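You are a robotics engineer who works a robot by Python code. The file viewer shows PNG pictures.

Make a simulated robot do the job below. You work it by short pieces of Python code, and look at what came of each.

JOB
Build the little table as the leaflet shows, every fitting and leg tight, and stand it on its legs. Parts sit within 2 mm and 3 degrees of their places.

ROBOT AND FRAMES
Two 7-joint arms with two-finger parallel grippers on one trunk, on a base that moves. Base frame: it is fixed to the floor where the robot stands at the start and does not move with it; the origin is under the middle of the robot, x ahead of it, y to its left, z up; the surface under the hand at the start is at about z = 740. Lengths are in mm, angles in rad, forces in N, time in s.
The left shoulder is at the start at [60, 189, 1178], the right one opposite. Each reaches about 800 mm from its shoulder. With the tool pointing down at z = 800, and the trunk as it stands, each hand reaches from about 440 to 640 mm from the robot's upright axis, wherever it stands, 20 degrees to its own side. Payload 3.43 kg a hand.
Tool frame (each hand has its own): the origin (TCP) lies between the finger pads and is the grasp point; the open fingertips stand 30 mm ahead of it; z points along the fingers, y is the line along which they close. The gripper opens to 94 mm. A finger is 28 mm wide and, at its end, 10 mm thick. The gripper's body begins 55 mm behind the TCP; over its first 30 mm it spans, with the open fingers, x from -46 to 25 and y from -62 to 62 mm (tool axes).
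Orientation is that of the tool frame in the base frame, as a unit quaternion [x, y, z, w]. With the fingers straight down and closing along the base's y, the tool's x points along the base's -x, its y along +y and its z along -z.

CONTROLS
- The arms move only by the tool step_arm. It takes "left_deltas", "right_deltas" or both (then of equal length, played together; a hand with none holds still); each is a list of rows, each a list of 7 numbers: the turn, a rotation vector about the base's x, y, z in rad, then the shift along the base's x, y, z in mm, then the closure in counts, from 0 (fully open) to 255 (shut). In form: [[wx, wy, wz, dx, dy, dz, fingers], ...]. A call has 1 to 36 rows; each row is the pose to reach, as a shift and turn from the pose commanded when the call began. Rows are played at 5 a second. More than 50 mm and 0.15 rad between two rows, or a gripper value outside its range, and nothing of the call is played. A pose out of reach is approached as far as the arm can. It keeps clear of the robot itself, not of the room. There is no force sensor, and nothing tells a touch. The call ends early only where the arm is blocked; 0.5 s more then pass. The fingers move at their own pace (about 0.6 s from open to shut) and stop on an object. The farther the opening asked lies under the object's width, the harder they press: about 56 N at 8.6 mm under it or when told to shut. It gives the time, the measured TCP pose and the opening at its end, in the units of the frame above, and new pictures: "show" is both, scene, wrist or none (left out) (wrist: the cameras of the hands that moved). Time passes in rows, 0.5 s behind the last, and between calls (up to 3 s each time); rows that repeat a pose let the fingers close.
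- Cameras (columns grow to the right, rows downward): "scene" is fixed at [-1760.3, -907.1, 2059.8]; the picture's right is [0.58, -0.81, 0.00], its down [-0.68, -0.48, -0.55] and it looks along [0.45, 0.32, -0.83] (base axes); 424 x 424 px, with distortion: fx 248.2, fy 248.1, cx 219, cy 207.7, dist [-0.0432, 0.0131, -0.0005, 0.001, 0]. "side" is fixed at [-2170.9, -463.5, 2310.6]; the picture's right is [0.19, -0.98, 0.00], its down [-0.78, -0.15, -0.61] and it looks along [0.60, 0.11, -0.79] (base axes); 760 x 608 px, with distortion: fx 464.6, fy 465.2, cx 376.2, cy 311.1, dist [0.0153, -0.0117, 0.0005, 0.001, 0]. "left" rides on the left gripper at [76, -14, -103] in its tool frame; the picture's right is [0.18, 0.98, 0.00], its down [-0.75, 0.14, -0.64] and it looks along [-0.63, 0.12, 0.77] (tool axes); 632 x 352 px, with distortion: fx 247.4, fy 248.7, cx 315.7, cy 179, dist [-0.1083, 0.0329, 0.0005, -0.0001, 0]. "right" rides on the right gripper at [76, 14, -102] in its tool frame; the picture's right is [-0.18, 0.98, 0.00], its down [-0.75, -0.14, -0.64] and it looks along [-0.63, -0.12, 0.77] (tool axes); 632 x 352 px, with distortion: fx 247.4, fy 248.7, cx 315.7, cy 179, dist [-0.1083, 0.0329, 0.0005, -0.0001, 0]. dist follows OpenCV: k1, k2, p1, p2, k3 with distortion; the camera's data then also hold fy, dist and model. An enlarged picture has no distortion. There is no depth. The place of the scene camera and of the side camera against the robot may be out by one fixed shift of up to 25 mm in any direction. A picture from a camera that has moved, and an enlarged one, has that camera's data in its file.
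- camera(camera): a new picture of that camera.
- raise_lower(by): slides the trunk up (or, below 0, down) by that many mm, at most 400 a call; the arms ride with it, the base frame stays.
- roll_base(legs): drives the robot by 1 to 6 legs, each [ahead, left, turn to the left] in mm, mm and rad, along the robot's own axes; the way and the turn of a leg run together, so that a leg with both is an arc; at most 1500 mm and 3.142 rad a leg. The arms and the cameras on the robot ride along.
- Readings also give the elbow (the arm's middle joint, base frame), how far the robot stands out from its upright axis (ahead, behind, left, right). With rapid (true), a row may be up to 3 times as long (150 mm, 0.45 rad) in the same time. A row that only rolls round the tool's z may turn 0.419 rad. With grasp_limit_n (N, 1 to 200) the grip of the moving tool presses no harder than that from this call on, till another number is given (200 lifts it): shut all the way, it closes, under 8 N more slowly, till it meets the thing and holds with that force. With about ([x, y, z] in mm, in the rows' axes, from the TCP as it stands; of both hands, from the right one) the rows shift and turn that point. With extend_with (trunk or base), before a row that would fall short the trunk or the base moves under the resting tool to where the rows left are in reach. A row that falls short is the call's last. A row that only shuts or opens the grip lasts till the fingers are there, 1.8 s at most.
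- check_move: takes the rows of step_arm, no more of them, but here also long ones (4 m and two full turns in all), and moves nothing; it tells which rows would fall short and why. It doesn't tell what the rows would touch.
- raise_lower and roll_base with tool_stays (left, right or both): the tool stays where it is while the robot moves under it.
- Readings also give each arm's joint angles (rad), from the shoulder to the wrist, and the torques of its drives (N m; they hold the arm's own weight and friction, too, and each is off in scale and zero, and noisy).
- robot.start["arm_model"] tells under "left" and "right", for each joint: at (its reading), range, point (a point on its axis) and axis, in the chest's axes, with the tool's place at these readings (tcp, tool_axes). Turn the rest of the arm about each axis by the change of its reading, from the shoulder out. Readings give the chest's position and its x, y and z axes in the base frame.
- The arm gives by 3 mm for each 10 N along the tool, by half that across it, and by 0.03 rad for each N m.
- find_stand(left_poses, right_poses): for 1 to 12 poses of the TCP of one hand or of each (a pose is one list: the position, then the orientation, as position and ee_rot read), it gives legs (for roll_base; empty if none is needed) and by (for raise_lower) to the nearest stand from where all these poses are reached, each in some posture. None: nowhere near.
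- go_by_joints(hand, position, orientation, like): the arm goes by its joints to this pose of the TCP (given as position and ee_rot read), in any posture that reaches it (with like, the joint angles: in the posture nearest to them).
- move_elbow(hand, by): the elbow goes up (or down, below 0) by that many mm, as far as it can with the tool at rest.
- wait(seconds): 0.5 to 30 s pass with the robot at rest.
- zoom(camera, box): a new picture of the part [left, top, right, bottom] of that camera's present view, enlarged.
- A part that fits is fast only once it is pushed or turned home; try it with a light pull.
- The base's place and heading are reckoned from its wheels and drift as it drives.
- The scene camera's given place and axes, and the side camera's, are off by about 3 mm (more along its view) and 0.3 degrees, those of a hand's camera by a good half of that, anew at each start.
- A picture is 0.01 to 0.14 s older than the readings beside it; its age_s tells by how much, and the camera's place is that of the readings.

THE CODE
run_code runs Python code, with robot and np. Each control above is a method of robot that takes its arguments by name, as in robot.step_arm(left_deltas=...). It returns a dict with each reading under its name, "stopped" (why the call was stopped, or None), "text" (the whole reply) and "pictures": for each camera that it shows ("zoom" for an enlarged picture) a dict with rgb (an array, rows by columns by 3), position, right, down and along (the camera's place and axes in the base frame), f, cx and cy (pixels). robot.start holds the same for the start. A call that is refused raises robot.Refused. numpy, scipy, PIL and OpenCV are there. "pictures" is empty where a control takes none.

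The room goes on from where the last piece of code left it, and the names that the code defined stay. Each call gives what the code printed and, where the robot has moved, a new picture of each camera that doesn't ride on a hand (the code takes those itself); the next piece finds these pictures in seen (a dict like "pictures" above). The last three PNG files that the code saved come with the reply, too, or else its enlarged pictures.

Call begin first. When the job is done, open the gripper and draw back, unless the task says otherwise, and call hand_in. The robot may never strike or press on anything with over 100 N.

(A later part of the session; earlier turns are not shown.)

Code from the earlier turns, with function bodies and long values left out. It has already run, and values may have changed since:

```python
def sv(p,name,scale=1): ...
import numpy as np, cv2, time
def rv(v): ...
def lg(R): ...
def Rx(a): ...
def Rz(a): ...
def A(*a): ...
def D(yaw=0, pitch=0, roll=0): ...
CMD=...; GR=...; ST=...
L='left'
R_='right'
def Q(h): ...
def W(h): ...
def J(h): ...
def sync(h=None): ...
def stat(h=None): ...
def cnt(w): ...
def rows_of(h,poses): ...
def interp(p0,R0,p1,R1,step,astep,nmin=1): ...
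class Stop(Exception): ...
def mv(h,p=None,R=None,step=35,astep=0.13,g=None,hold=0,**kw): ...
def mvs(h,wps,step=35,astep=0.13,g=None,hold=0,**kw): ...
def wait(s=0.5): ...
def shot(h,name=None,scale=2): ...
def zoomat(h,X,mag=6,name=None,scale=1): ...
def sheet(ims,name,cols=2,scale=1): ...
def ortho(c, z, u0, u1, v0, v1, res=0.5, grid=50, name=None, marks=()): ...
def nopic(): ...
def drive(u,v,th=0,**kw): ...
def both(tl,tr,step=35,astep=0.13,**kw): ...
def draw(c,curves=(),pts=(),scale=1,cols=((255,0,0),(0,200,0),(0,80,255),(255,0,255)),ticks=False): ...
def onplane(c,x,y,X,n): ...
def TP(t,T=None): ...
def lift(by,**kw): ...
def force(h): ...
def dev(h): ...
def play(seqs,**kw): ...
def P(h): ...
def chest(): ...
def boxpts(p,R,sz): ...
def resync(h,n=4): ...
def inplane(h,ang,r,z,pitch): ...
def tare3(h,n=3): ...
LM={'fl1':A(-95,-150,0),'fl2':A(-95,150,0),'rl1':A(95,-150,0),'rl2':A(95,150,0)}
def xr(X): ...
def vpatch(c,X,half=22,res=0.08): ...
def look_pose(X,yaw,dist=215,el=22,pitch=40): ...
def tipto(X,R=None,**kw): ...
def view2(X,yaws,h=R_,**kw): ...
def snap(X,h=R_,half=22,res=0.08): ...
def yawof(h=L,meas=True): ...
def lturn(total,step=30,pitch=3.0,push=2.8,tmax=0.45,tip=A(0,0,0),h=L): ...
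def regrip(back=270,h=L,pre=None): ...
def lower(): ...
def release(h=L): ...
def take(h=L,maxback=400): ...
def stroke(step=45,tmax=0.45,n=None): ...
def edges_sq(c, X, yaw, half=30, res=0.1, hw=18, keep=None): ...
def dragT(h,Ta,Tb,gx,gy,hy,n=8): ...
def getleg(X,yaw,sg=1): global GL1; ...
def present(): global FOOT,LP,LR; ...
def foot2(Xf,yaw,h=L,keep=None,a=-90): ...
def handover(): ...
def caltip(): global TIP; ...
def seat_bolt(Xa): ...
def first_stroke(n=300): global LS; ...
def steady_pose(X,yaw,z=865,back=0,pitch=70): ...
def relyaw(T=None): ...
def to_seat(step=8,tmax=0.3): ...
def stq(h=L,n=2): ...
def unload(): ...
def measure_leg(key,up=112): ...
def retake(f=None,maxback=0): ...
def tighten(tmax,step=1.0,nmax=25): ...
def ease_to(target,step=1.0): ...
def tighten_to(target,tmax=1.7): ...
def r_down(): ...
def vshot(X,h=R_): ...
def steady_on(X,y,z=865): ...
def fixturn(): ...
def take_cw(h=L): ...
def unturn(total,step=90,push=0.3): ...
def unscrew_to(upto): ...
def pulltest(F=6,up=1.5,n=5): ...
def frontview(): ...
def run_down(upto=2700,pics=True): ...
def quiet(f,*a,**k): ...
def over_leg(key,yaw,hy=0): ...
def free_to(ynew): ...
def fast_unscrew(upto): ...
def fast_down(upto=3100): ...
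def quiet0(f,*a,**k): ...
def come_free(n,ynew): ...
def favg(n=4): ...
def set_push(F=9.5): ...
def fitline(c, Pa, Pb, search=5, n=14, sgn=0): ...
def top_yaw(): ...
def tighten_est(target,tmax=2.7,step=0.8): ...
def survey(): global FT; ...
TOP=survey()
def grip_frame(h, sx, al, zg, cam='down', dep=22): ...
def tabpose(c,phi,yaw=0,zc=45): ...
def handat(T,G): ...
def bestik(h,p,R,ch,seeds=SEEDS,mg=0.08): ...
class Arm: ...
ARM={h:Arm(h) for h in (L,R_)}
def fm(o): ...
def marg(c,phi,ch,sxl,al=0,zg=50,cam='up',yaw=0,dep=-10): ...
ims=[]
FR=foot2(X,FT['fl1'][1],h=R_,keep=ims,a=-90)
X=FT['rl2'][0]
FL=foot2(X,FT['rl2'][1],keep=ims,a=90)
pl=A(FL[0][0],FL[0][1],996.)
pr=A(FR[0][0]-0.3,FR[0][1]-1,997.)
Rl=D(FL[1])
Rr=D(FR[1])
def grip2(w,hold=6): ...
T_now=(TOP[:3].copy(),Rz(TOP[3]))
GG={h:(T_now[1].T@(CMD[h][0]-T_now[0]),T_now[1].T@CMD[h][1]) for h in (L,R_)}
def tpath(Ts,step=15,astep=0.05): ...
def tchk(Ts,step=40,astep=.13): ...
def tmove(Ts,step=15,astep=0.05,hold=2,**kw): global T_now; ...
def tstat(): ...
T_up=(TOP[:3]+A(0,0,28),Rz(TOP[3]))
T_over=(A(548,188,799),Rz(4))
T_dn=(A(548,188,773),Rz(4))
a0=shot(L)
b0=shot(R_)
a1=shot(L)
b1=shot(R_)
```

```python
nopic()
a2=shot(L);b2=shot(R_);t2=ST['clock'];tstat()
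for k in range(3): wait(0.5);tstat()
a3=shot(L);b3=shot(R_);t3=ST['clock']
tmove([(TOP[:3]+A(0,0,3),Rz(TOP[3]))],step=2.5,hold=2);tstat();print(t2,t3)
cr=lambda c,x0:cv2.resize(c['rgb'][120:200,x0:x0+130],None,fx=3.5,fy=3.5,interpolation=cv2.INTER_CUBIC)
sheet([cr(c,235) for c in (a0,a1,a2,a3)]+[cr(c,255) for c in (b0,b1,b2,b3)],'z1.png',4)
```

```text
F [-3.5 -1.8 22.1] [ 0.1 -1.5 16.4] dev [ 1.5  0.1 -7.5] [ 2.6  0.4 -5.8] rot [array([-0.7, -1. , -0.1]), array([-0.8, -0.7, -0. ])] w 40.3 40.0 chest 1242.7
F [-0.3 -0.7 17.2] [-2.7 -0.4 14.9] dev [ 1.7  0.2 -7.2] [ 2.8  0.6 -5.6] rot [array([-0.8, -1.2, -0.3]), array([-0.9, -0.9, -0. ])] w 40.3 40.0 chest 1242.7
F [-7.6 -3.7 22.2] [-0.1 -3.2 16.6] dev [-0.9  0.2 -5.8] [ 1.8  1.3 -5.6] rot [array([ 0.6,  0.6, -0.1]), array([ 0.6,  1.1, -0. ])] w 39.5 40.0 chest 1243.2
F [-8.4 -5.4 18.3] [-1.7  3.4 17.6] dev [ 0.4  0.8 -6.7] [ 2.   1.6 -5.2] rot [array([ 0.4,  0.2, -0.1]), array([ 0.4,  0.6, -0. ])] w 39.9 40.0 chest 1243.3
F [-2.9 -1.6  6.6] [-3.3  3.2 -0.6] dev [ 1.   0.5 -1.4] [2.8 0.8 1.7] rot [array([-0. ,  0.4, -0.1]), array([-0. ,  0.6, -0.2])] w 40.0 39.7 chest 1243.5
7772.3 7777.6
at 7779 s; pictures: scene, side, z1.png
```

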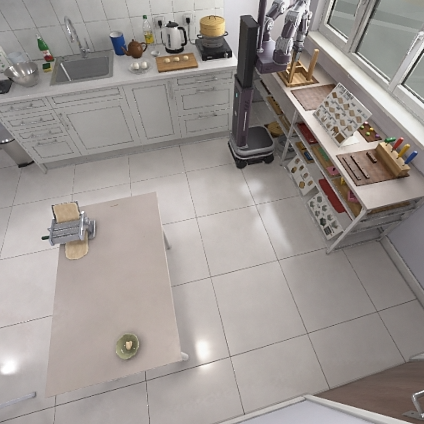

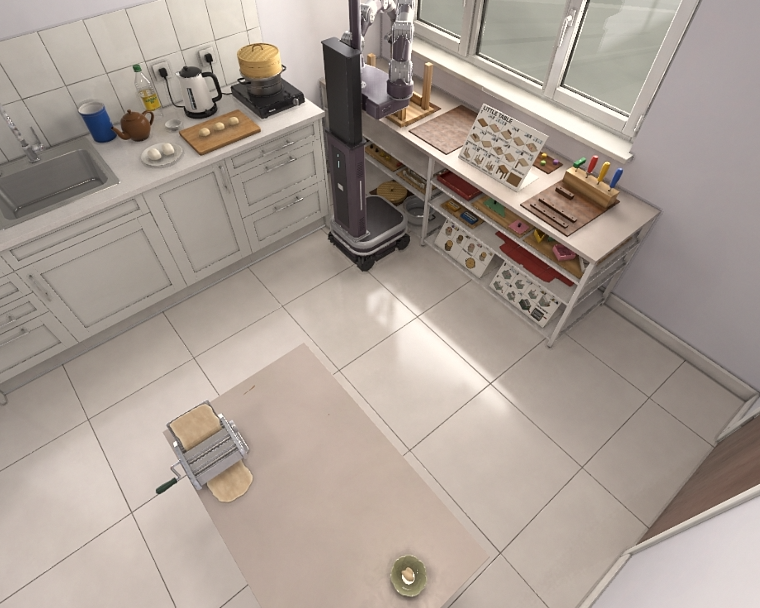

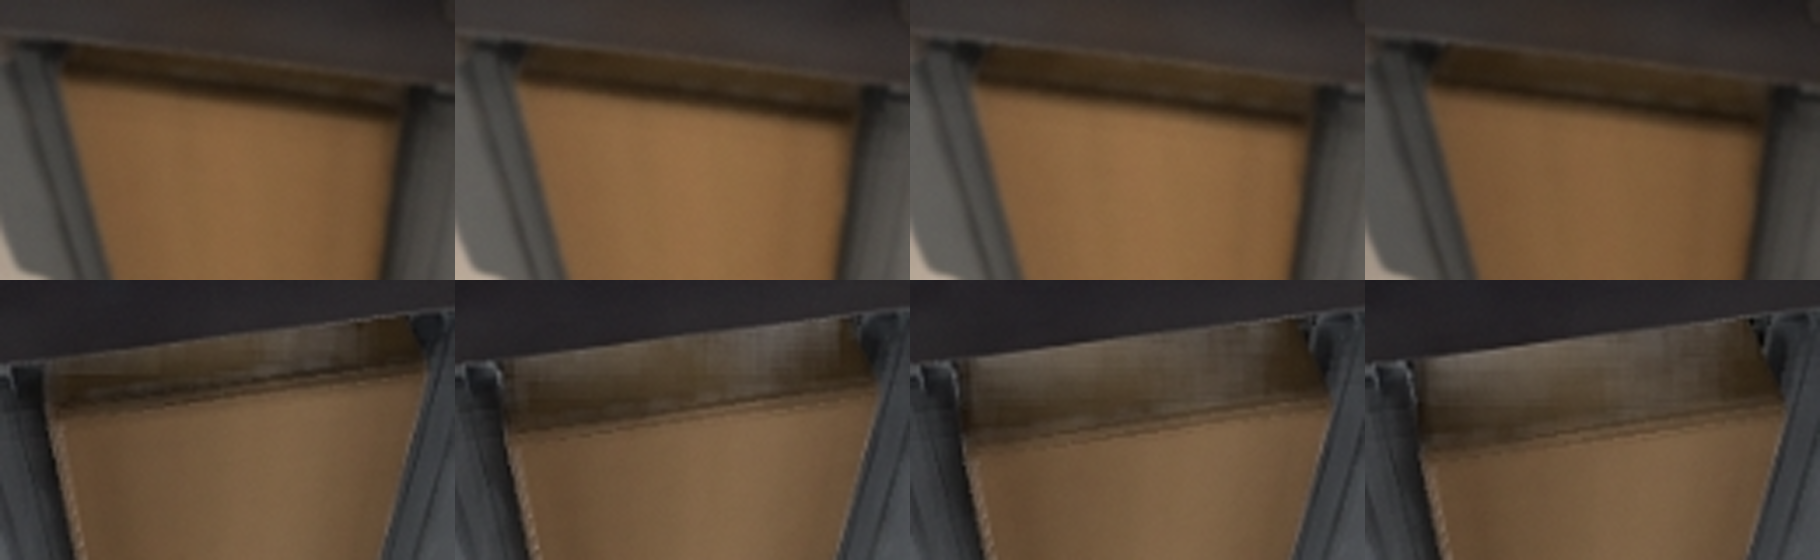

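```python
nopic()
T_up=(TOP[:3]+A(0,0,33),Rz(TOP[3]));T_over=(A(548,188,804),Rz(4))
def smooth(Ta,Tb,n):
    w=lg(Tb[1]@Ta[1].T);out=[]
    for i in range(1,n+1):
        s=(1-np.cos(np.pi*i/n))/2;out.append((Ta[0]+(Tb[0]-Ta[0])*s,rv(w*s)@Ta[1]))
    return out
def tplay(s,hold=1,**kw):
    global T_now
    s=list(s)+[s[-1]]*hold;r=play({h:[(*handat(T,GG[h]),GR[h]) for T in s] for h in (L,R_)},**kw);T_now=s[-1];return r
T_low=(A(548,188,789),Rz(4))
tplay(smooth(T_now,T_up,7)+smooth(T_up,T_over,20)+smooth(T_over,T_low,5),dev=16);tstat()
for z in (785,782,779,776,773,770):
    tplay([(A(548,188,z),Rz(4))],dev=16);tstat()
    if force(L)[2]+force(R_)[2]<5: break
sheet([shot(L),shot(R_)],'z1.png',2)
```

```text
F [-8.2 -2.6 15.1] [2.  3.4 7.3] dev [-0.5  0.1  0.9] [ 0.4  0.5 -1.4] rot [array([ 0.8,  0.7, -0.1]), array([ 0.6,  0.8, -0.1])] w 39.8 39.5 chest 1242.4
F [ 3.3  0.2 22.7] [9.5 1.4 3.9] dev [-0.7 -1.1 -1. ] [ 1.3 -1.9 -0.2] rot [array([ 0.1,  0. , -0.3]), array([-0.4,  0.2, -0.2])] w 39.8 39.5 chest 1242.3
F [-0.4 -0.6 13.4] [ 1.3  4.5 -6. ] dev [ 0.7 -1.1  0.7] [ 1.7 -0.3  2.7] rot [array([-0.3,  0. , -0. ]), array([-0.7, -0.1,  0. ])] w 39.9 39.5 chest 1242.7
F [ 0.6 -1.6  6.7] [ -1.1   4.4 -11.8] dev [ 2.5 -0.1  2.7] [ 2.4 -0.7  5.4] rot [array([-0.2,  0.4, -0.1]), array([-0.5,  0.2, -0.1])] w 39.9 39.5 chest 1242.8
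at 7789 s; pictures: scene, side, z1.png
```

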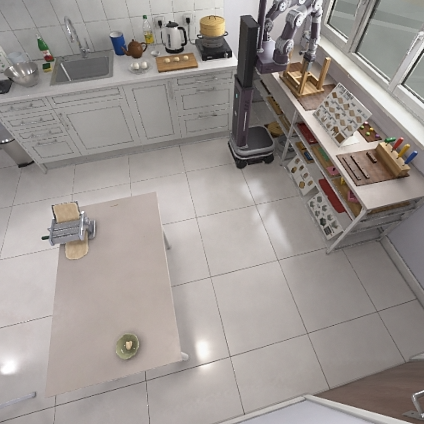

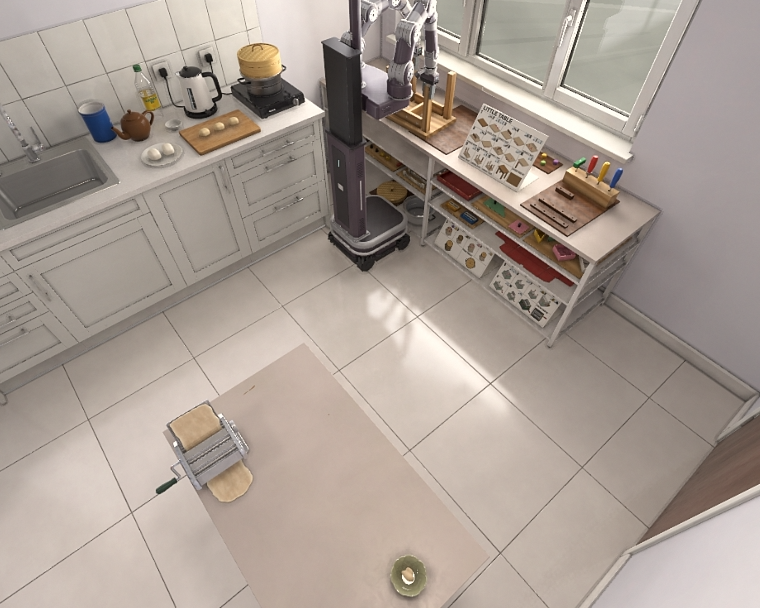

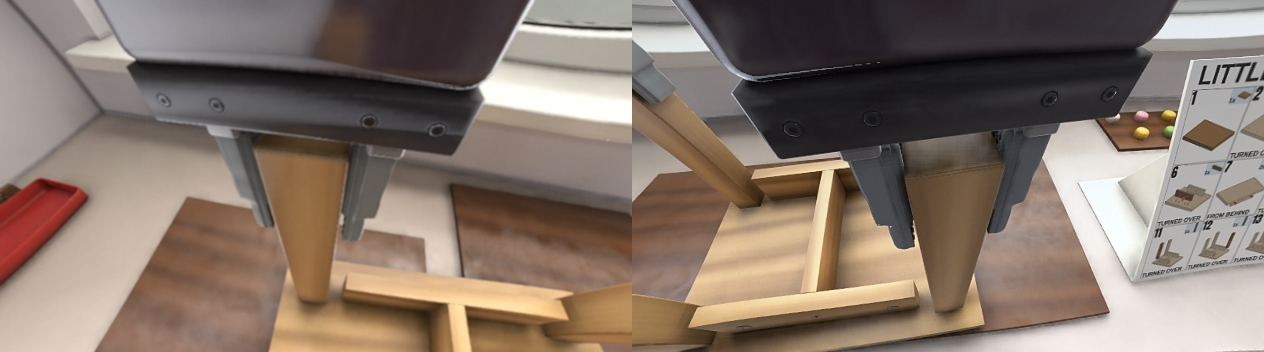

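```python
nopic()
both([(CMD[L][0]+A(1,0,-2.5),None)]*2,[(CMD[R_][0]+A(1,0,3.5),None)]*2,step=3);tstat()
play({h:[(*CMD[h],cnt(74))]*3 for h in (L,R_)},grasp_limit_n=200);wait(1);tstat();sync()
lift(100);wait(1);sync();stat()
drive(102,146,0);resync(L);resync(R_);stat()
TOP=A(548,188,773,4.0)
c=shot(L);c2=shot(R_);sheet([draw(c,[boxpts(TP(LM[k])+A(0,0,134.5),Rz(4),(36,36,269)) for k in LM]),draw(c2,[boxpts(TP(LM[k])+A(0,0,134.5),Rz(4),(36,36,269)) for k in LM])],'z1.png',2,1.5)
```

```text
F [-3.2 -1.9  6.3] [-0.9 -0.3 -2.5] dev [2.7 0.3 2.6] [1.5 0.5 3.5] rot [array([-0.4,  0.6, -0.3]), array([-0.5,  0.3, -0.1])] w 39.9 39.5 chest 1242.3
F [ 3.5  0.  -4.2] [ 1.8  0.5 -8.4] dev [-1.6 -0.4 -1. ] [ 1.1 -0.7  0.7] rot [array([ 0.5, -0.2, -0.3]), array([-0. ,  0.1, -0.1])] w 73.8 74.1 chest 1243.7
left p [ 633.1   344.03 1100.5 ] err [0. 0. 0.] rerr [0. 0. 0.] w 73.8 q [ 0.06  0.72  0.46  1.26 -0.01  0.71  0.  ]
right p [ 465.81   31.13 1108.7 ] err [0. 0. 0.] rerr [0. 0. 0.] w 74.1 q [-0.3   0.35  0.54  1.95 -0.    0.3   0.21]
base [101.9  124.82  -0.  ] chest z 1341.0 t 7794.6
resync left [ 0.9  -0.03 -0.33] [0. 0. 0.]
resync right [ 0.23 -0.71 -0.98] [0. 0. 0.]
left p [ 633.77  365.24 1100.5 ] err [ 0.3   0.08 -0.08] rerr [0. 0. 0.] w 73.8 q [ 0.06  0.72  0.46  1.25 -0.01  0.71  0.  ]
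right p [ 465.76   51.5  1107.9 ] err [ 0.16 -0.99 -0.12] rerr [0. 0. 0.] w 74.1 q [-0.3   0.35  0.54  1.95  0.    0.3   0.21]
base [104.55 146.13   0.  ] chest z 1339.2 t 7801.8
at 7802 s; pictures: scene, side, z1.png
```

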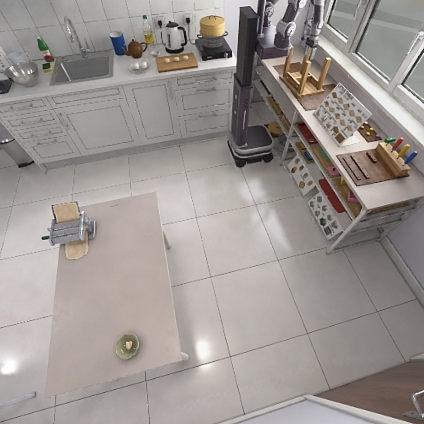

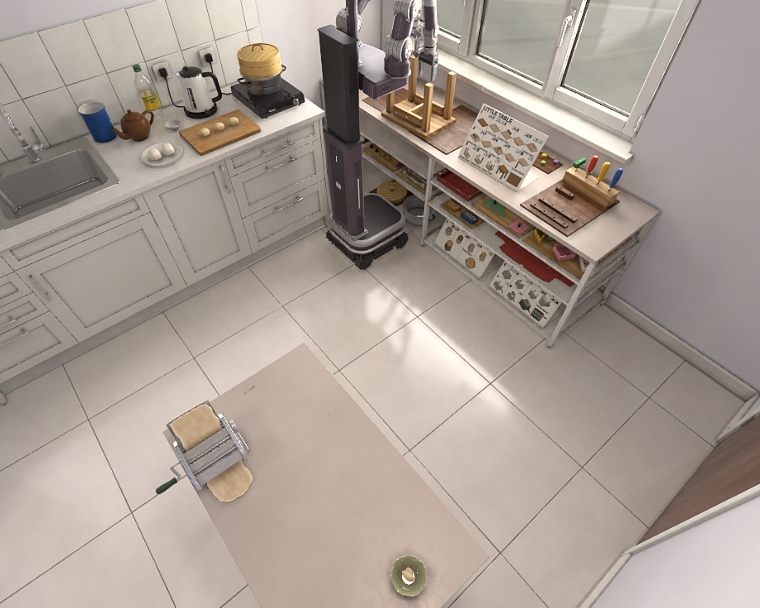

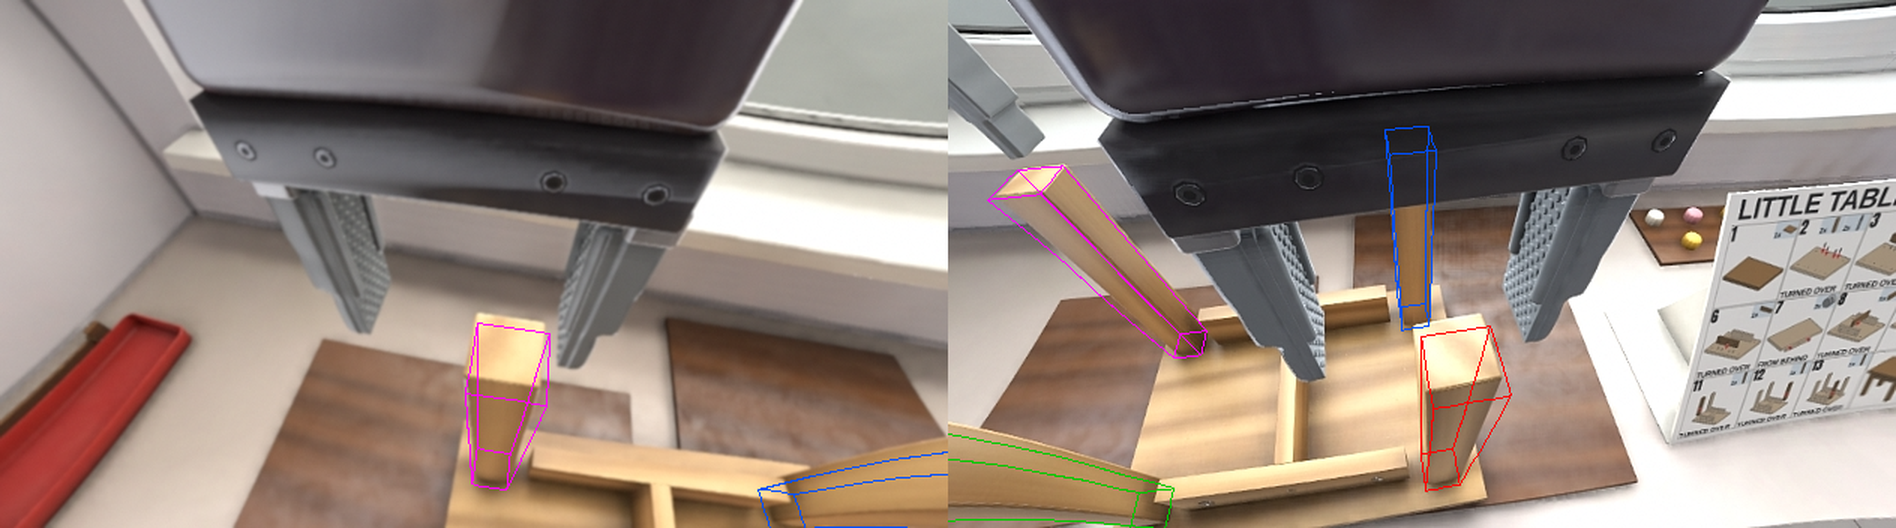

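```python
nopic()
mv(R_,A(480,-150,1120),D(-20))
FT={}
for k in ('rl2','fl2','fl1','rl1'):
    X=TP(LM[k])+A(4,4,0)
    try:
        mv(L,A(X[0],X[1],1105),D(0),g=cnt(74),hold=2);FT[k]=quiet0(foot2,X+A(0,0,269),TOP[3],a=90);mv(L,None,D(0));print(k,FT[k])
    except Stop as e: print(k,e)
mv(L,A(560,440,1105),D(0),g=cnt(94),hold=2);c=shot(L);ortho(c,746,400,820,100,700,0.7,name='z1.png')
cr=shot(R_);sv(cr,'z2.png',2);stat()
```

```text
rl2 (array([ 640.82,  349.13, 1041.54]), np.float64(3.146711713108246))
fl2 (array([ 450.43,  335.76, 1041.88]), np.float64(3.7167814352575435))
fl1 (array([ 472.08,   36.17, 1043.77]), np.float64(5.941900231043613))
rl1 CHECK: left hand would fall short: row 6, 7, 8 (row 6: joint 3, 6 at its end (1 is at the shoulder); short by 23.0 mm and 0.017 rad; no clear posture reaches the last pose from here; it does with the base 100.0 mm ahead and 0.0 to the left; it does with the tool turned by [-0.192, 0.175, 0.0] rad about the base axes; with extend_with the robot looks for a place from which the rows are in reach)
left p [ 557.33  438.93 1106.8 ] err [-2.67 -1.07  1.8 ] rerr [ 0.19 -0.17 -0.36] w 93.8 q [ 0.25  0.51  0.57  1.52 -0.    0.54 -0.26]
right p [ 478.   -147.53 1121.1 ] err [-2.    2.47  1.1 ] rerr [ 0.02 -0.11  0.09] w 74.1 q [0.33 0.35 0.51 1.91 0.   0.37 0.02]
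base [104.55 146.13   0.  ] chest z 1340.2 t 7829.6
at 7830 s; pictures: scene, side, z1.png, z2.png
```

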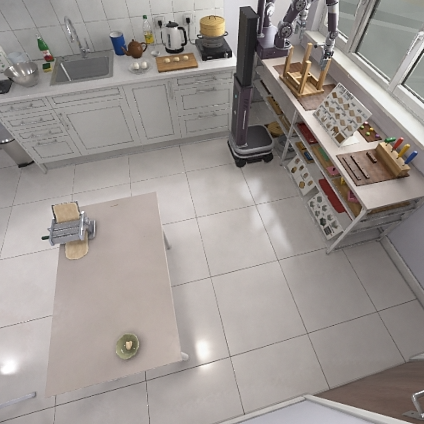

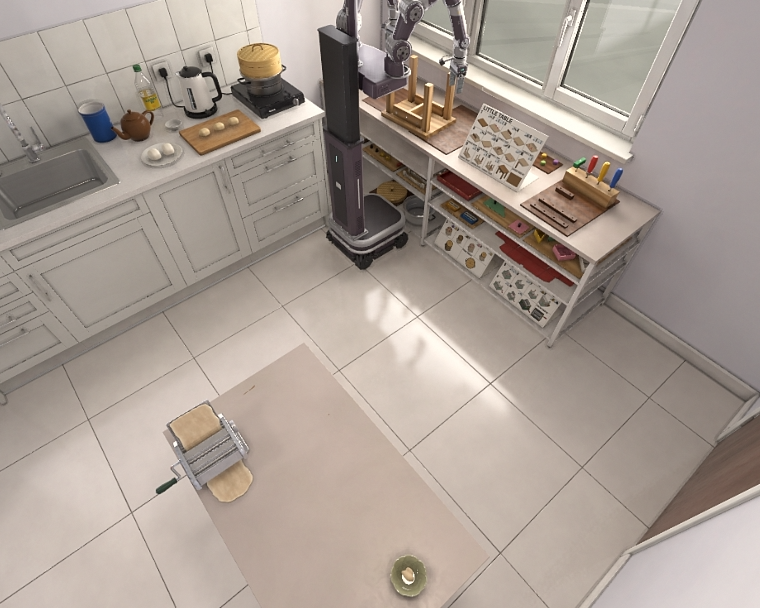

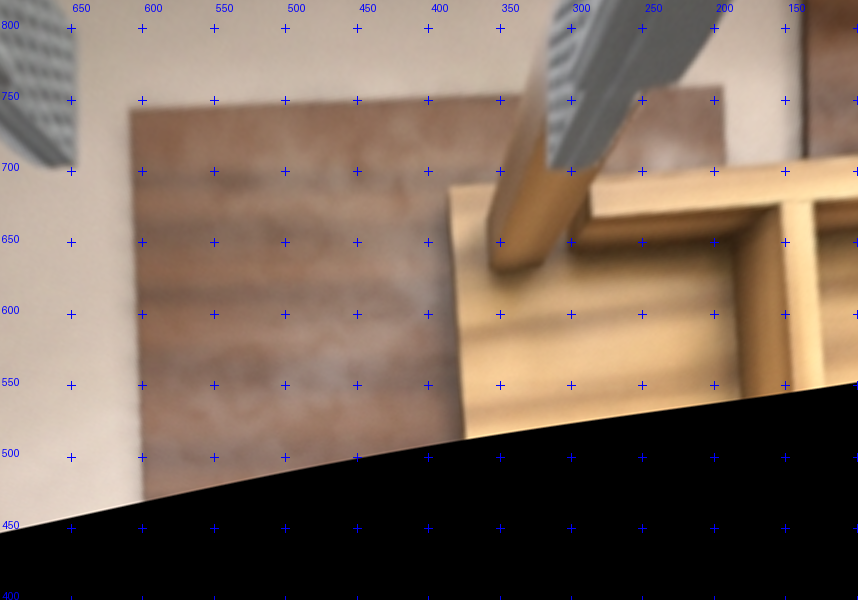

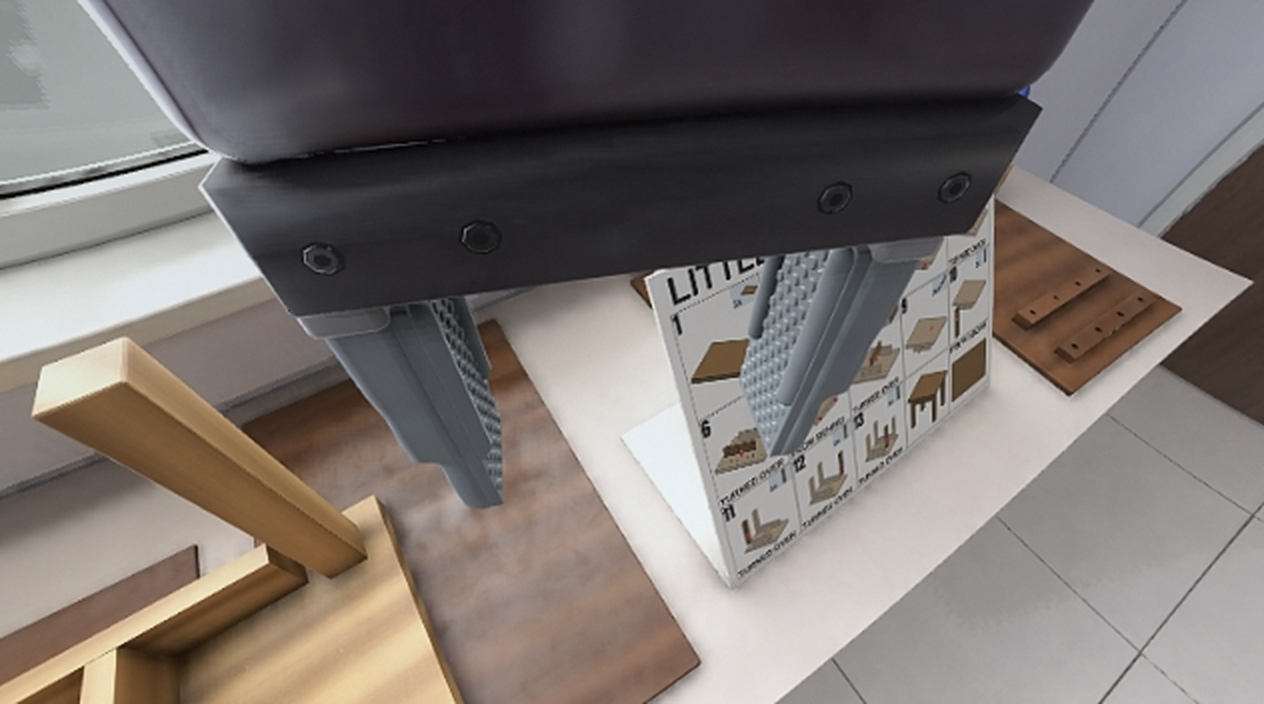

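```python
nopic()
print('leaflet',onplane(cr,365,293,(0,0,741),(0,0,1)),onplane(cr,324,137.5,(0,0,1015),(0,0,1)),onplane(cr,311,220,(0,0,741),(0,0,1)),'tray',onplane(cr,349.5,332,(0,0,749.5),(0,0,1)))
T0=(A(556.6,189.6,773.3),Rz(4.07)@Rx(-0.7));ZG=47;ZC=45
def gf(h,sx,rel):
    sy=1 if h==L else -1;R=Rz(rel)@D(-90*sy,90)@Rz(180);return A(sx*95,sy*150,ZG)+10*R[:,2],R
GF={L:gf(L,1,-0.95),R_:gf(R_,-1,1.9)}
lift(float(1398-ST['chest position'][2]));wait(1);sync();resync(L);resync(R_)
DZ=380;CC=A(556,190,818+DZ)
Te=tabpose(CC,180,4)
for h in (L,R_): print(h,handat(Te,GF[h])[0],ARM[h].solve(*handat(Te,GF[h]),chest())[0])
mv(L,*inplane(L,20,400,1185,0));mv(L,*inplane(L,20,420,1190,45),astep=.1);stat(L)
pe,Re=handat(Te,GF[L]);mvs(L,[(A(530,430,1195),D(-35,70)),(pe+A(0,30,0),Re),(pe,Re)],astep=.1,g=cnt(74),hold=1);stat(L)
mv(R_,*inplane(R_,-10,400,1185,0));mv(R_,*inplane(R_,-10,440,1190,45),astep=.1);stat(R_)
pe,Re=handat(Te,GF[R_]);mvs(R_,[(A(620,-40,1195),D(40,70)),(pe,Re)],astep=.1,g=cnt(74),hold=1);stat()
```

```text
leaflet [ 468.96 -249.53  741.  ] [ 606.17 -237.57 1015.  ] [ 650.63 -240.71  741.  ] tray [ 431.4  -187.43  749.5 ]
resync left [ 1.43 -0.11  1.18] [-0.08 -0.03 -0.  ]
resync right [ 0.45  0.43 -0.1 ] [0.04 0.07 0.  ]
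left [ 451.63  323.05 1196.  ] (np.float64(0.46683673436622963), 6, array([ 0.62,  1.2 ,  0.08,  1.91, -2.1 , -1.54, -0.05]))
right [ 660.87   56.99 1196.  ] (np.float64(0.2862831193727655), 6, array([ 0.21,  1.54, -0.09,  1.04, -1.77, -1.72,  0.64]))
left p [ 560.02  481.1  1189.  ] err [-0.08  0.55 -1.  ] rerr [-0.49  0.35  0.36] w 93.8 q [ 0.36  0.16  0.94  1.82 -0.01 -0.56  0.01]
left p [ 451.73  323.12 1196.7 ] err [0.1  0.07 0.7 ] rerr [0.17 0.46 0.1 ] w 74.0 q [ 0.62  0.75  0.89  1.38 -2.11 -1.62  0.1 ]
right p [ 598.95 -116.38 1190.4 ] err [-1.11  1.26  0.4 ] rerr [ 0.05 -0.04 -0.27] w 74.1 q [ 0.17  0.3   0.69  1.92  0.01 -0.56  0.  ]
left p [ 452.37  323.03 1196.8 ] err [ 0.74 -0.01  0.8 ] rerr [0.29 0.32 0.02] w 74.0 q [ 0.62  0.71  0.89  1.41 -2.1  -1.63  0.11]
right p [ 660.81   59.22 1194.2 ] err [-0.05  2.23 -1.8 ] rerr [-0.16  0.24  0.08] w 74.1 q [ 0.21  1.32  0.27  0.85 -1.76 -1.72  0.68]
base [104.55 146.13   0.  ] chest z 1382.3 t 7852.2
at 7852 s; pictures: scene, side
```

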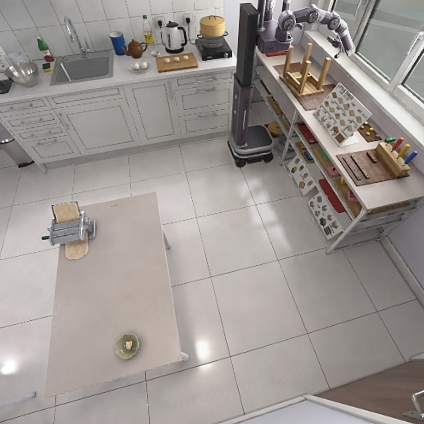

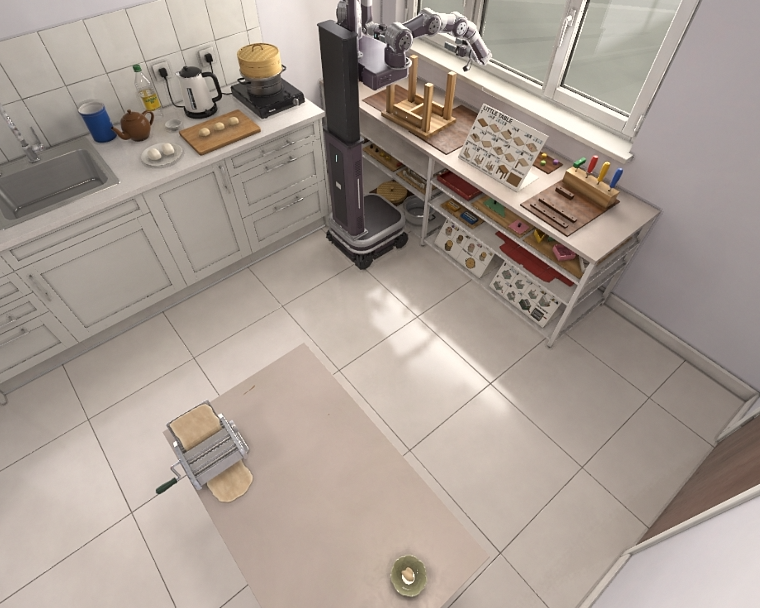

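```python
nopic()
GG=GF;T_now=Te
def roll(c0,c1,p0,p1,n,y0=4,y1=4):
    out=[]
    for i in range(1,n+1):
        s=i/n;out.append(tabpose(A(c0)+(A(c1)-A(c0))*s,p0+(p1-p0)*s,y0+(y1-y0)*s))
    return out
def jj(): print('   L',J(L),'R',J(R_),'chest',ST['chest position'][2])
CM=A(572,362,818+DZ)
tplay(smooth(T_now,tabpose(CM,180,4),14));tstat();jj()
tplay(smooth(T_now,Te,14));jj()
for p in (180,135,90,45):
    tplay(roll(CC,CC,p,p-45,10));print(p-45,dev(L),dev(R_));jj()
z=zoomat('side',A(550,190,1150),3.5);sv(z,'z1.png',1.3)
```

```text
F [-2.8 -4.   0. ] [-7.7 -3.2 11.2] dev [0.7 1.7 2.1] [-0.1  1.4 -0.1] rot [array([ 0.2,  0.3, -0.1]), array([-0.2,  0.4, -0.2])] w 74.0 74.1 chest 1382.6
   L [ 0.91  1.06  0.57  0.99 -2.32 -1.94  0.38] R [-0.13  1.36  0.24  0.81 -1.5  -1.51  0.73] chest 1382.6
   L [ 0.62  0.72  0.88  1.43 -2.11 -1.63  0.1 ] R [ 0.21  1.31  0.28  0.86 -1.76 -1.72  0.68] chest 1381.4
135 [-0.86  2.54 -0.23] [-1.74  1.42  0.1 ]
   L [ 0.58  0.98  0.9   1.09 -2.06 -1.66 -0.63] R [ 0.22  0.98  0.48  1.03 -1.76 -1.75 -0.14] chest 1381.4
90 [-1.09  0.82 -0.27] [0.61 0.76 0.67]
   L [ 0.5   1.23  0.78  0.72 -1.97 -1.75 -1.19] R [ 0.27  0.66  0.73  1.21 -1.84 -1.77 -1.05] chest 1381.4
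45 [-0.47  1.82  1.14] [ 0.47  1.24 -0.82]
   L [ 0.44  1.35  0.66  0.45 -1.87 -1.82 -1.71] R [ 0.32  0.49  0.99  1.28 -1.94 -1.74 -2.  ] chest 1381.4
0 [-0.7   2.18  1.4 ] [-0.42  1.86  0.8 ]
   L [ 0.42  1.17  0.79  0.32 -1.82 -1.85 -2.31] R [ 0.35  0.58  1.19  1.1  -2.   -1.7  -2.89] chest 1383.1
at 7870 s; pictures: scene, side, z1.png
```

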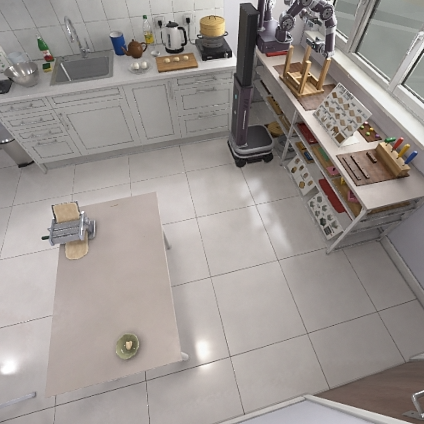

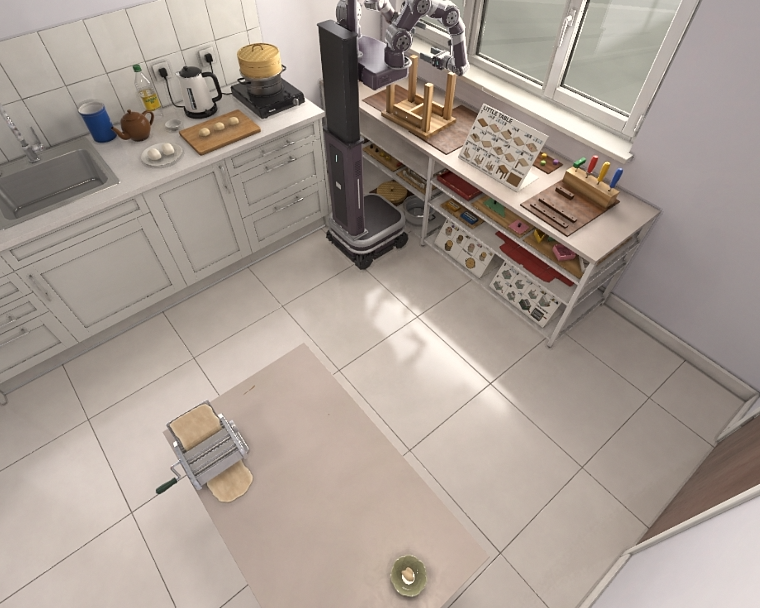

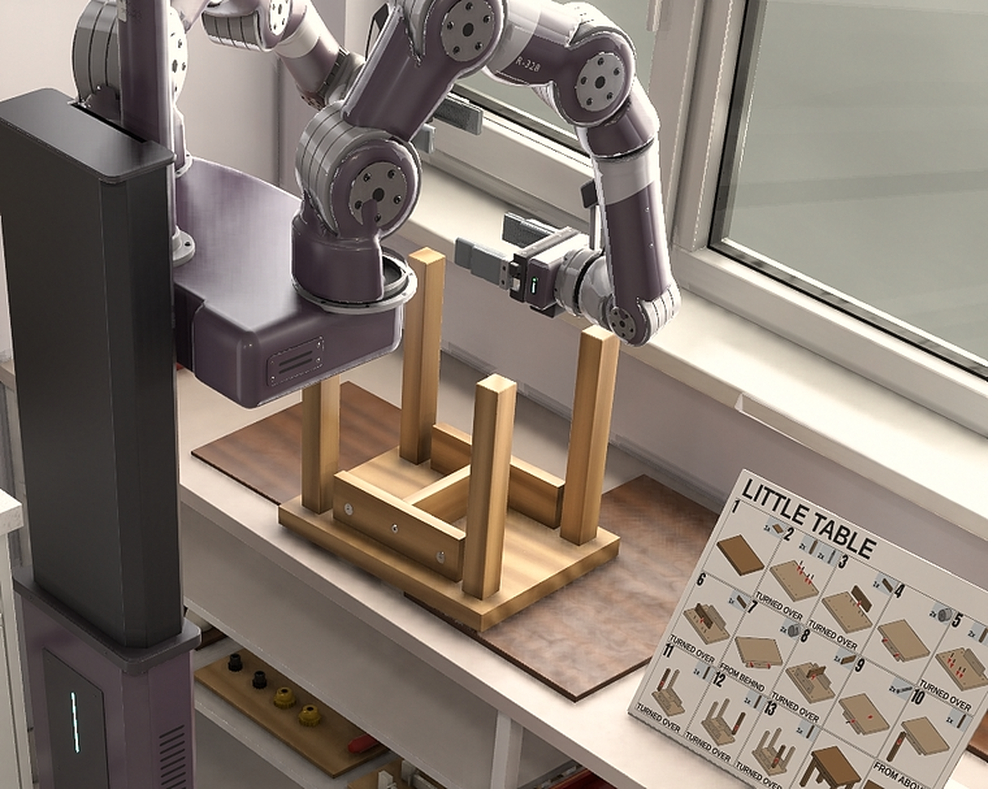

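```python
nopic()
T_now=tabpose(CC,0,4)
def above(dz): return (T0[0]+T0[1][:,2]*dz,T0[1])
tplay(smooth(T_now,above(380),3));jj()
lift(-85);wait(1);sync();resync(L);resync(R_);T_now=above(295);tplay([above(295)],hold=2);stat()
def legbox(k,T=None,rel=0):
    T=T or T0;return boxpts(T[0]+T[1]@(LM[k]+A(0,0,134.5)),T[1]@Rz(rel),(36,36,269))
def looks(T=None):
    sheet([draw(shot(h),[legbox(k,T) for k in LM],scale=1.5) for h in (L,R_)],'z1.png',2)
looks()
```

```text
L [ 0.43  1.21  0.77  0.3  -1.81 -1.86 -2.31] R [ 0.34  0.56  1.19  1.11 -2.   -1.68 -2.88] chest 1383.1
resync left [-1.49 -1.05 -0.  ] [ 0.   -0.05 -0.04]
resync right [-0.32  0.73  0.7 ] [-0.02 -0.06  0.  ]
left p [ 641.78  339.35 1113.2 ] err [ 0.82 -0.79 -0.36] rerr [-0.09  0.27  0.04] w 74.0 q [ 0.42  1.22  0.74  0.33 -1.81 -1.85 -2.32]
right p [ 471.2    47.58 1117.5 ] err [0.05 0.22 0.52] rerr [ 0.23 -0.04  0.05] w 74.1 q [ 0.34  0.58  1.19  1.09 -2.   -1.68 -2.89]
base [104.55 146.13   0.  ] chest z 1301.9 t 7878.8
at 7879 s; pictures: scene, side, z1.png
```

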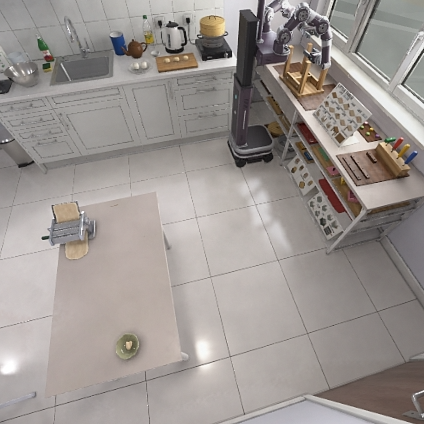

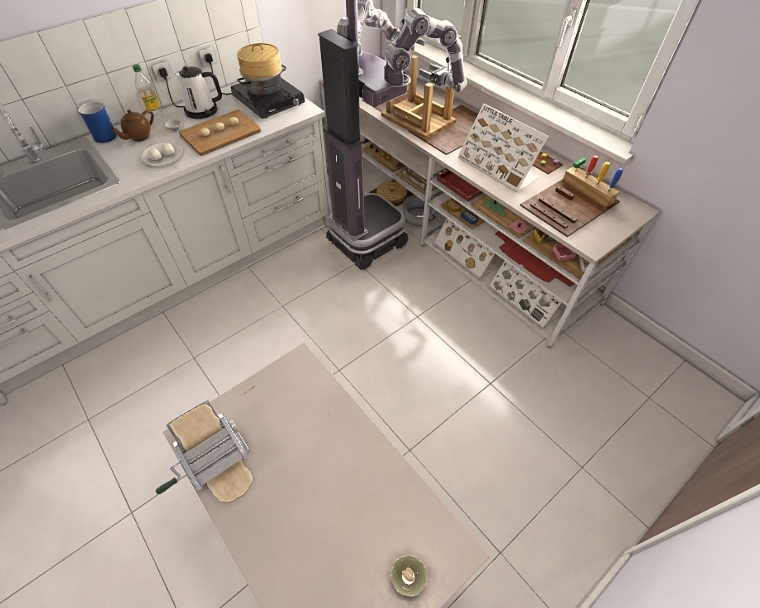

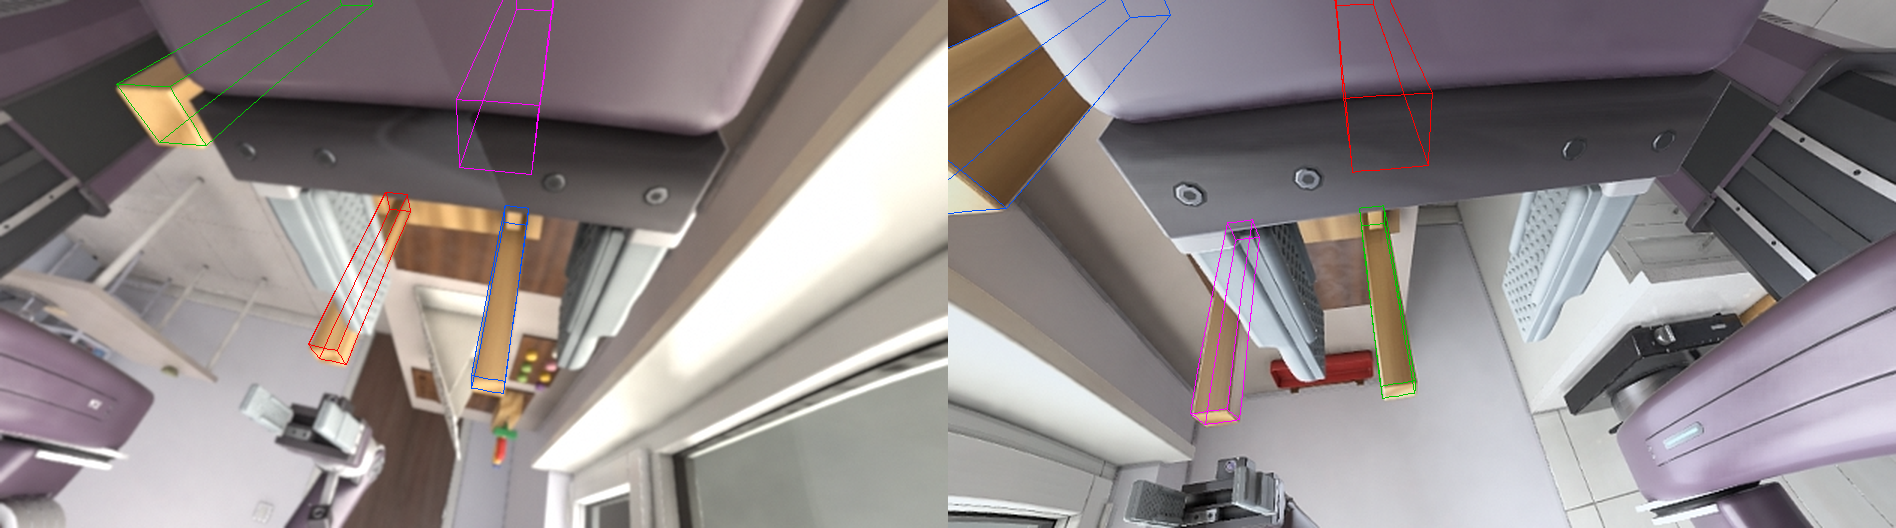

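```python
nopic()
tare3(L,2);tare3(R_,2);ims=[];dz=295
for by in (50,50,70):
    lift(-by);wait(.5);dz-=by;print(P(L),P(R_),force(L).round(1),force(R_).round(1))
    ims+=[draw(shot(h),[legbox(k) for k in LM]) for h in (L,R_)]
    if max(np.linalg.norm(force(h)) for h in (L,R_))>10: break
sheet(ims,'z1.png',2);z=zoomat('side',A(550,150,950),3.5);sv(z,'z2.png',1.3)
```

```text
[ 642.1   341.04 1063.6 ] [ 472.02   46.15 1067.7 ] [-0.6 -0.2  0.3] [0.1 1.2 0.1]
[ 640.38  339.94 1013.4 ] [ 471.34   47.29 1016.2 ] [ 0.1  0.5 -0.7] [-0.1 -0.9 -0.3]
[640.39 340.79 943.4 ] [471.48  47.29 947.5 ] [-2.3 -1.6  1.5] [ 2.2 -2.3 -2.9]
at 7886 s; pictures: scene, side, z1.png, z2.png
```

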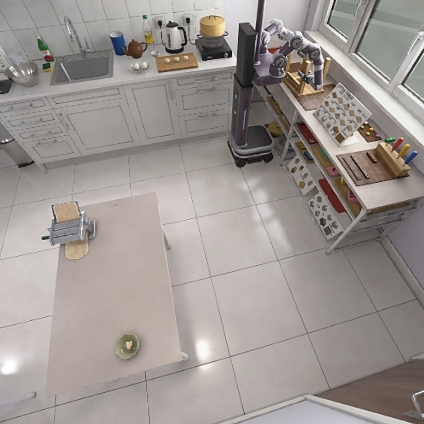

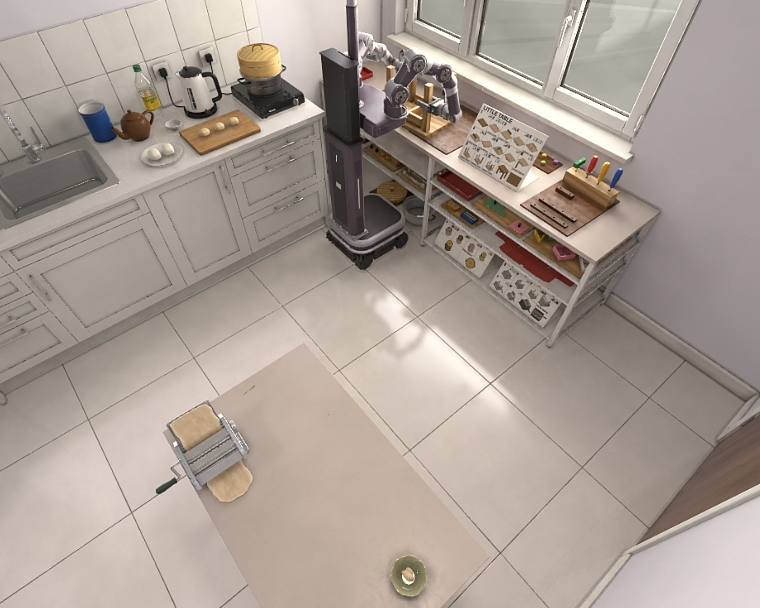

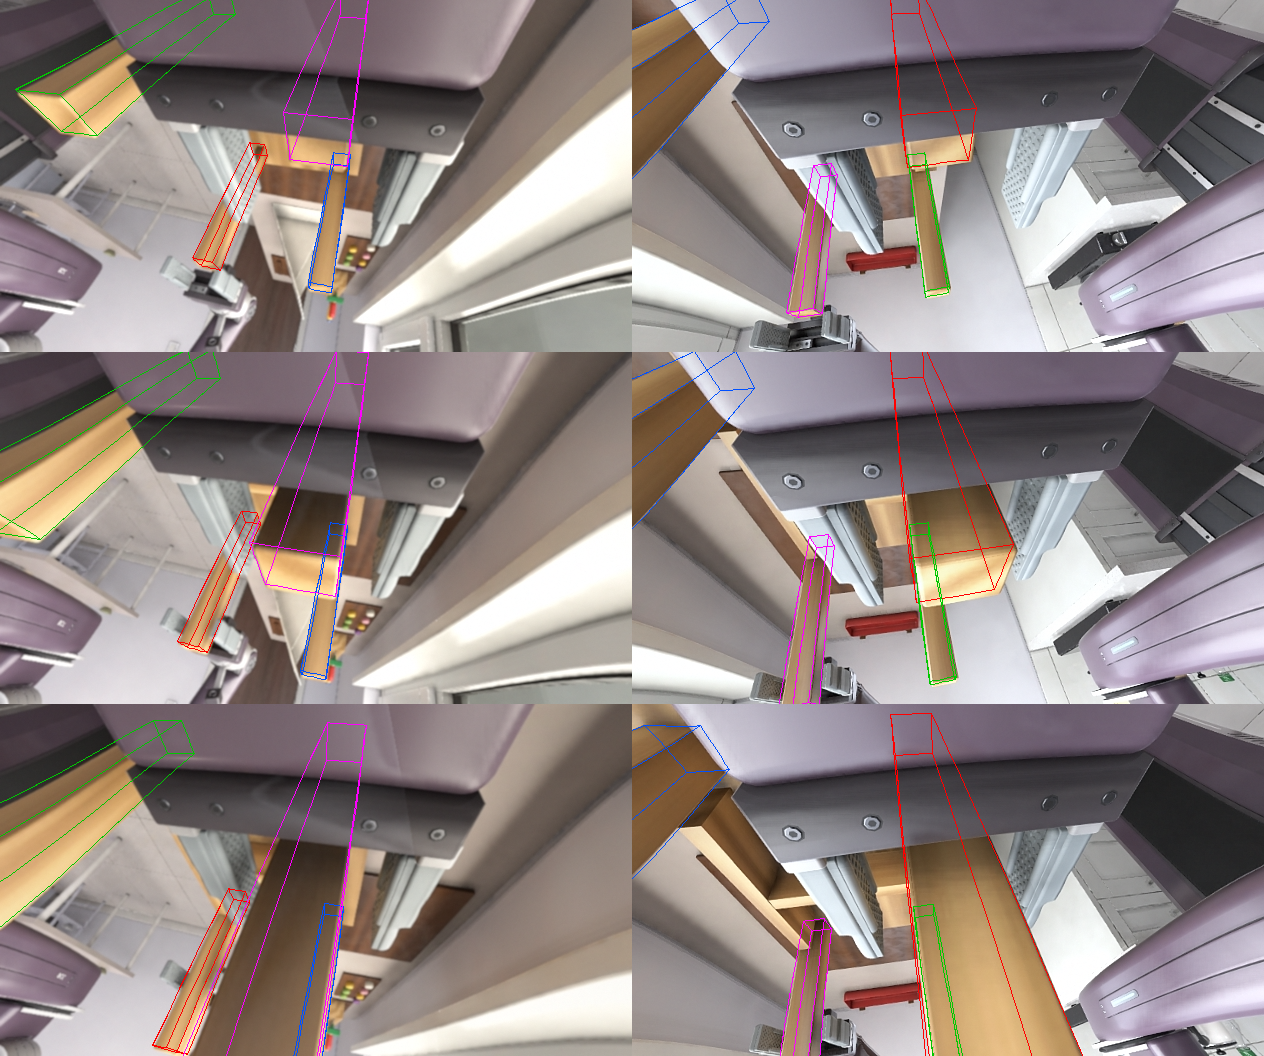

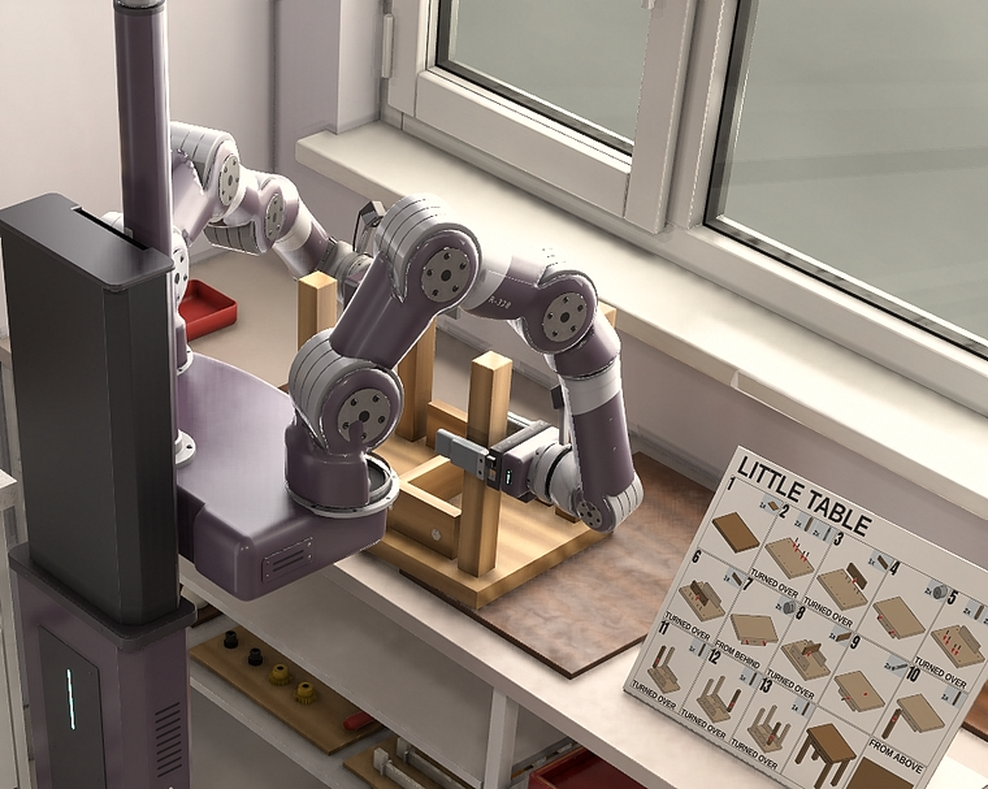

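```python
nopic()
for by in (60,35):
    lift(-by);wait(.5);print(P(L),P(R_),force(L).round(1),force(R_).round(1))
    if max(np.linalg.norm(force(h)) for h in (L,R_))>10: raise Stop('touch')
sync();resync(L);resync(R_);dz=float(np.mean([CMD[h][0][2]-handat(T0,GF[h])[0][2] for h in (L,R_)]));print(dz)
T_now=above(dz);tplay([T_now],hold=1);tare3(L,2);tare3(R_,2)
for d in (18,9,0):
    tplay([above(d)],hold=2);tstat()
    if max(np.linalg.norm(force(h)) for h in (L,R_))>10: raise Stop('touch')
jj();looks();z=zoomat('side',A(550,150,880),3.5);sv(z,'z2.png',1.3)
```

```text
[639.82 340.52 883.3 ] [470.56  47.38 886.5 ] [-1.2 -0.4  0.4] [-0.6 -0.2  0.1]
[640.53 340.36 847.6 ] [470.63  47.02 852.1 ] [-0.  -0.1 -0.2] [ 0.7  0.1 -0.6]
resync left [0.27 0.05 1.1 ] [ 0.03  0.01 -0.19]
resync right [0.77 0.6  0.47] [-0.03 -0.01 -0.03]
30.340982438865012
F [ 0.5 -0.2 -0. ] [-0.5 -0.  -0.4] dev [-0.8 -1.9  0.1] [-0.  -0.   0.3] rot [array([-0.1, -0.2, -0. ]), array([ 0.1,  0. , -0.1])] w 74.0 74.1 chest 1042.5
F [-3.2 -1.4  2.6] [-2.6  1.5  3.1] dev [-0.2 -1.4  0.6] [-0.4 -1.   0.6] rot [array([-0.3, -0.2, -0.1]), array([ 0.1, -0.1,  0.2])] w 74.0 74.1 chest 1042.5
F [ 0.1 -0.1 -0.1] [-0.7  0.5  1. ] dev [-1.3 -0.4  0.9] [-0.4 -2.2  0.5] rot [array([-0.2, -0. , -0.1]), array([ 0.1, -0.1,  0.2])] w 74.0 74.1 chest 1042.5
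   L [ 0.41  1.38  0.63  0.31 -1.81 -1.85 -2.35] R [ 0.35  0.72  1.2   0.95 -2.01 -1.68 -2.9 ] chest 1042.5
at 7898 s; pictures: scene, side, z1.png, z2.png
```

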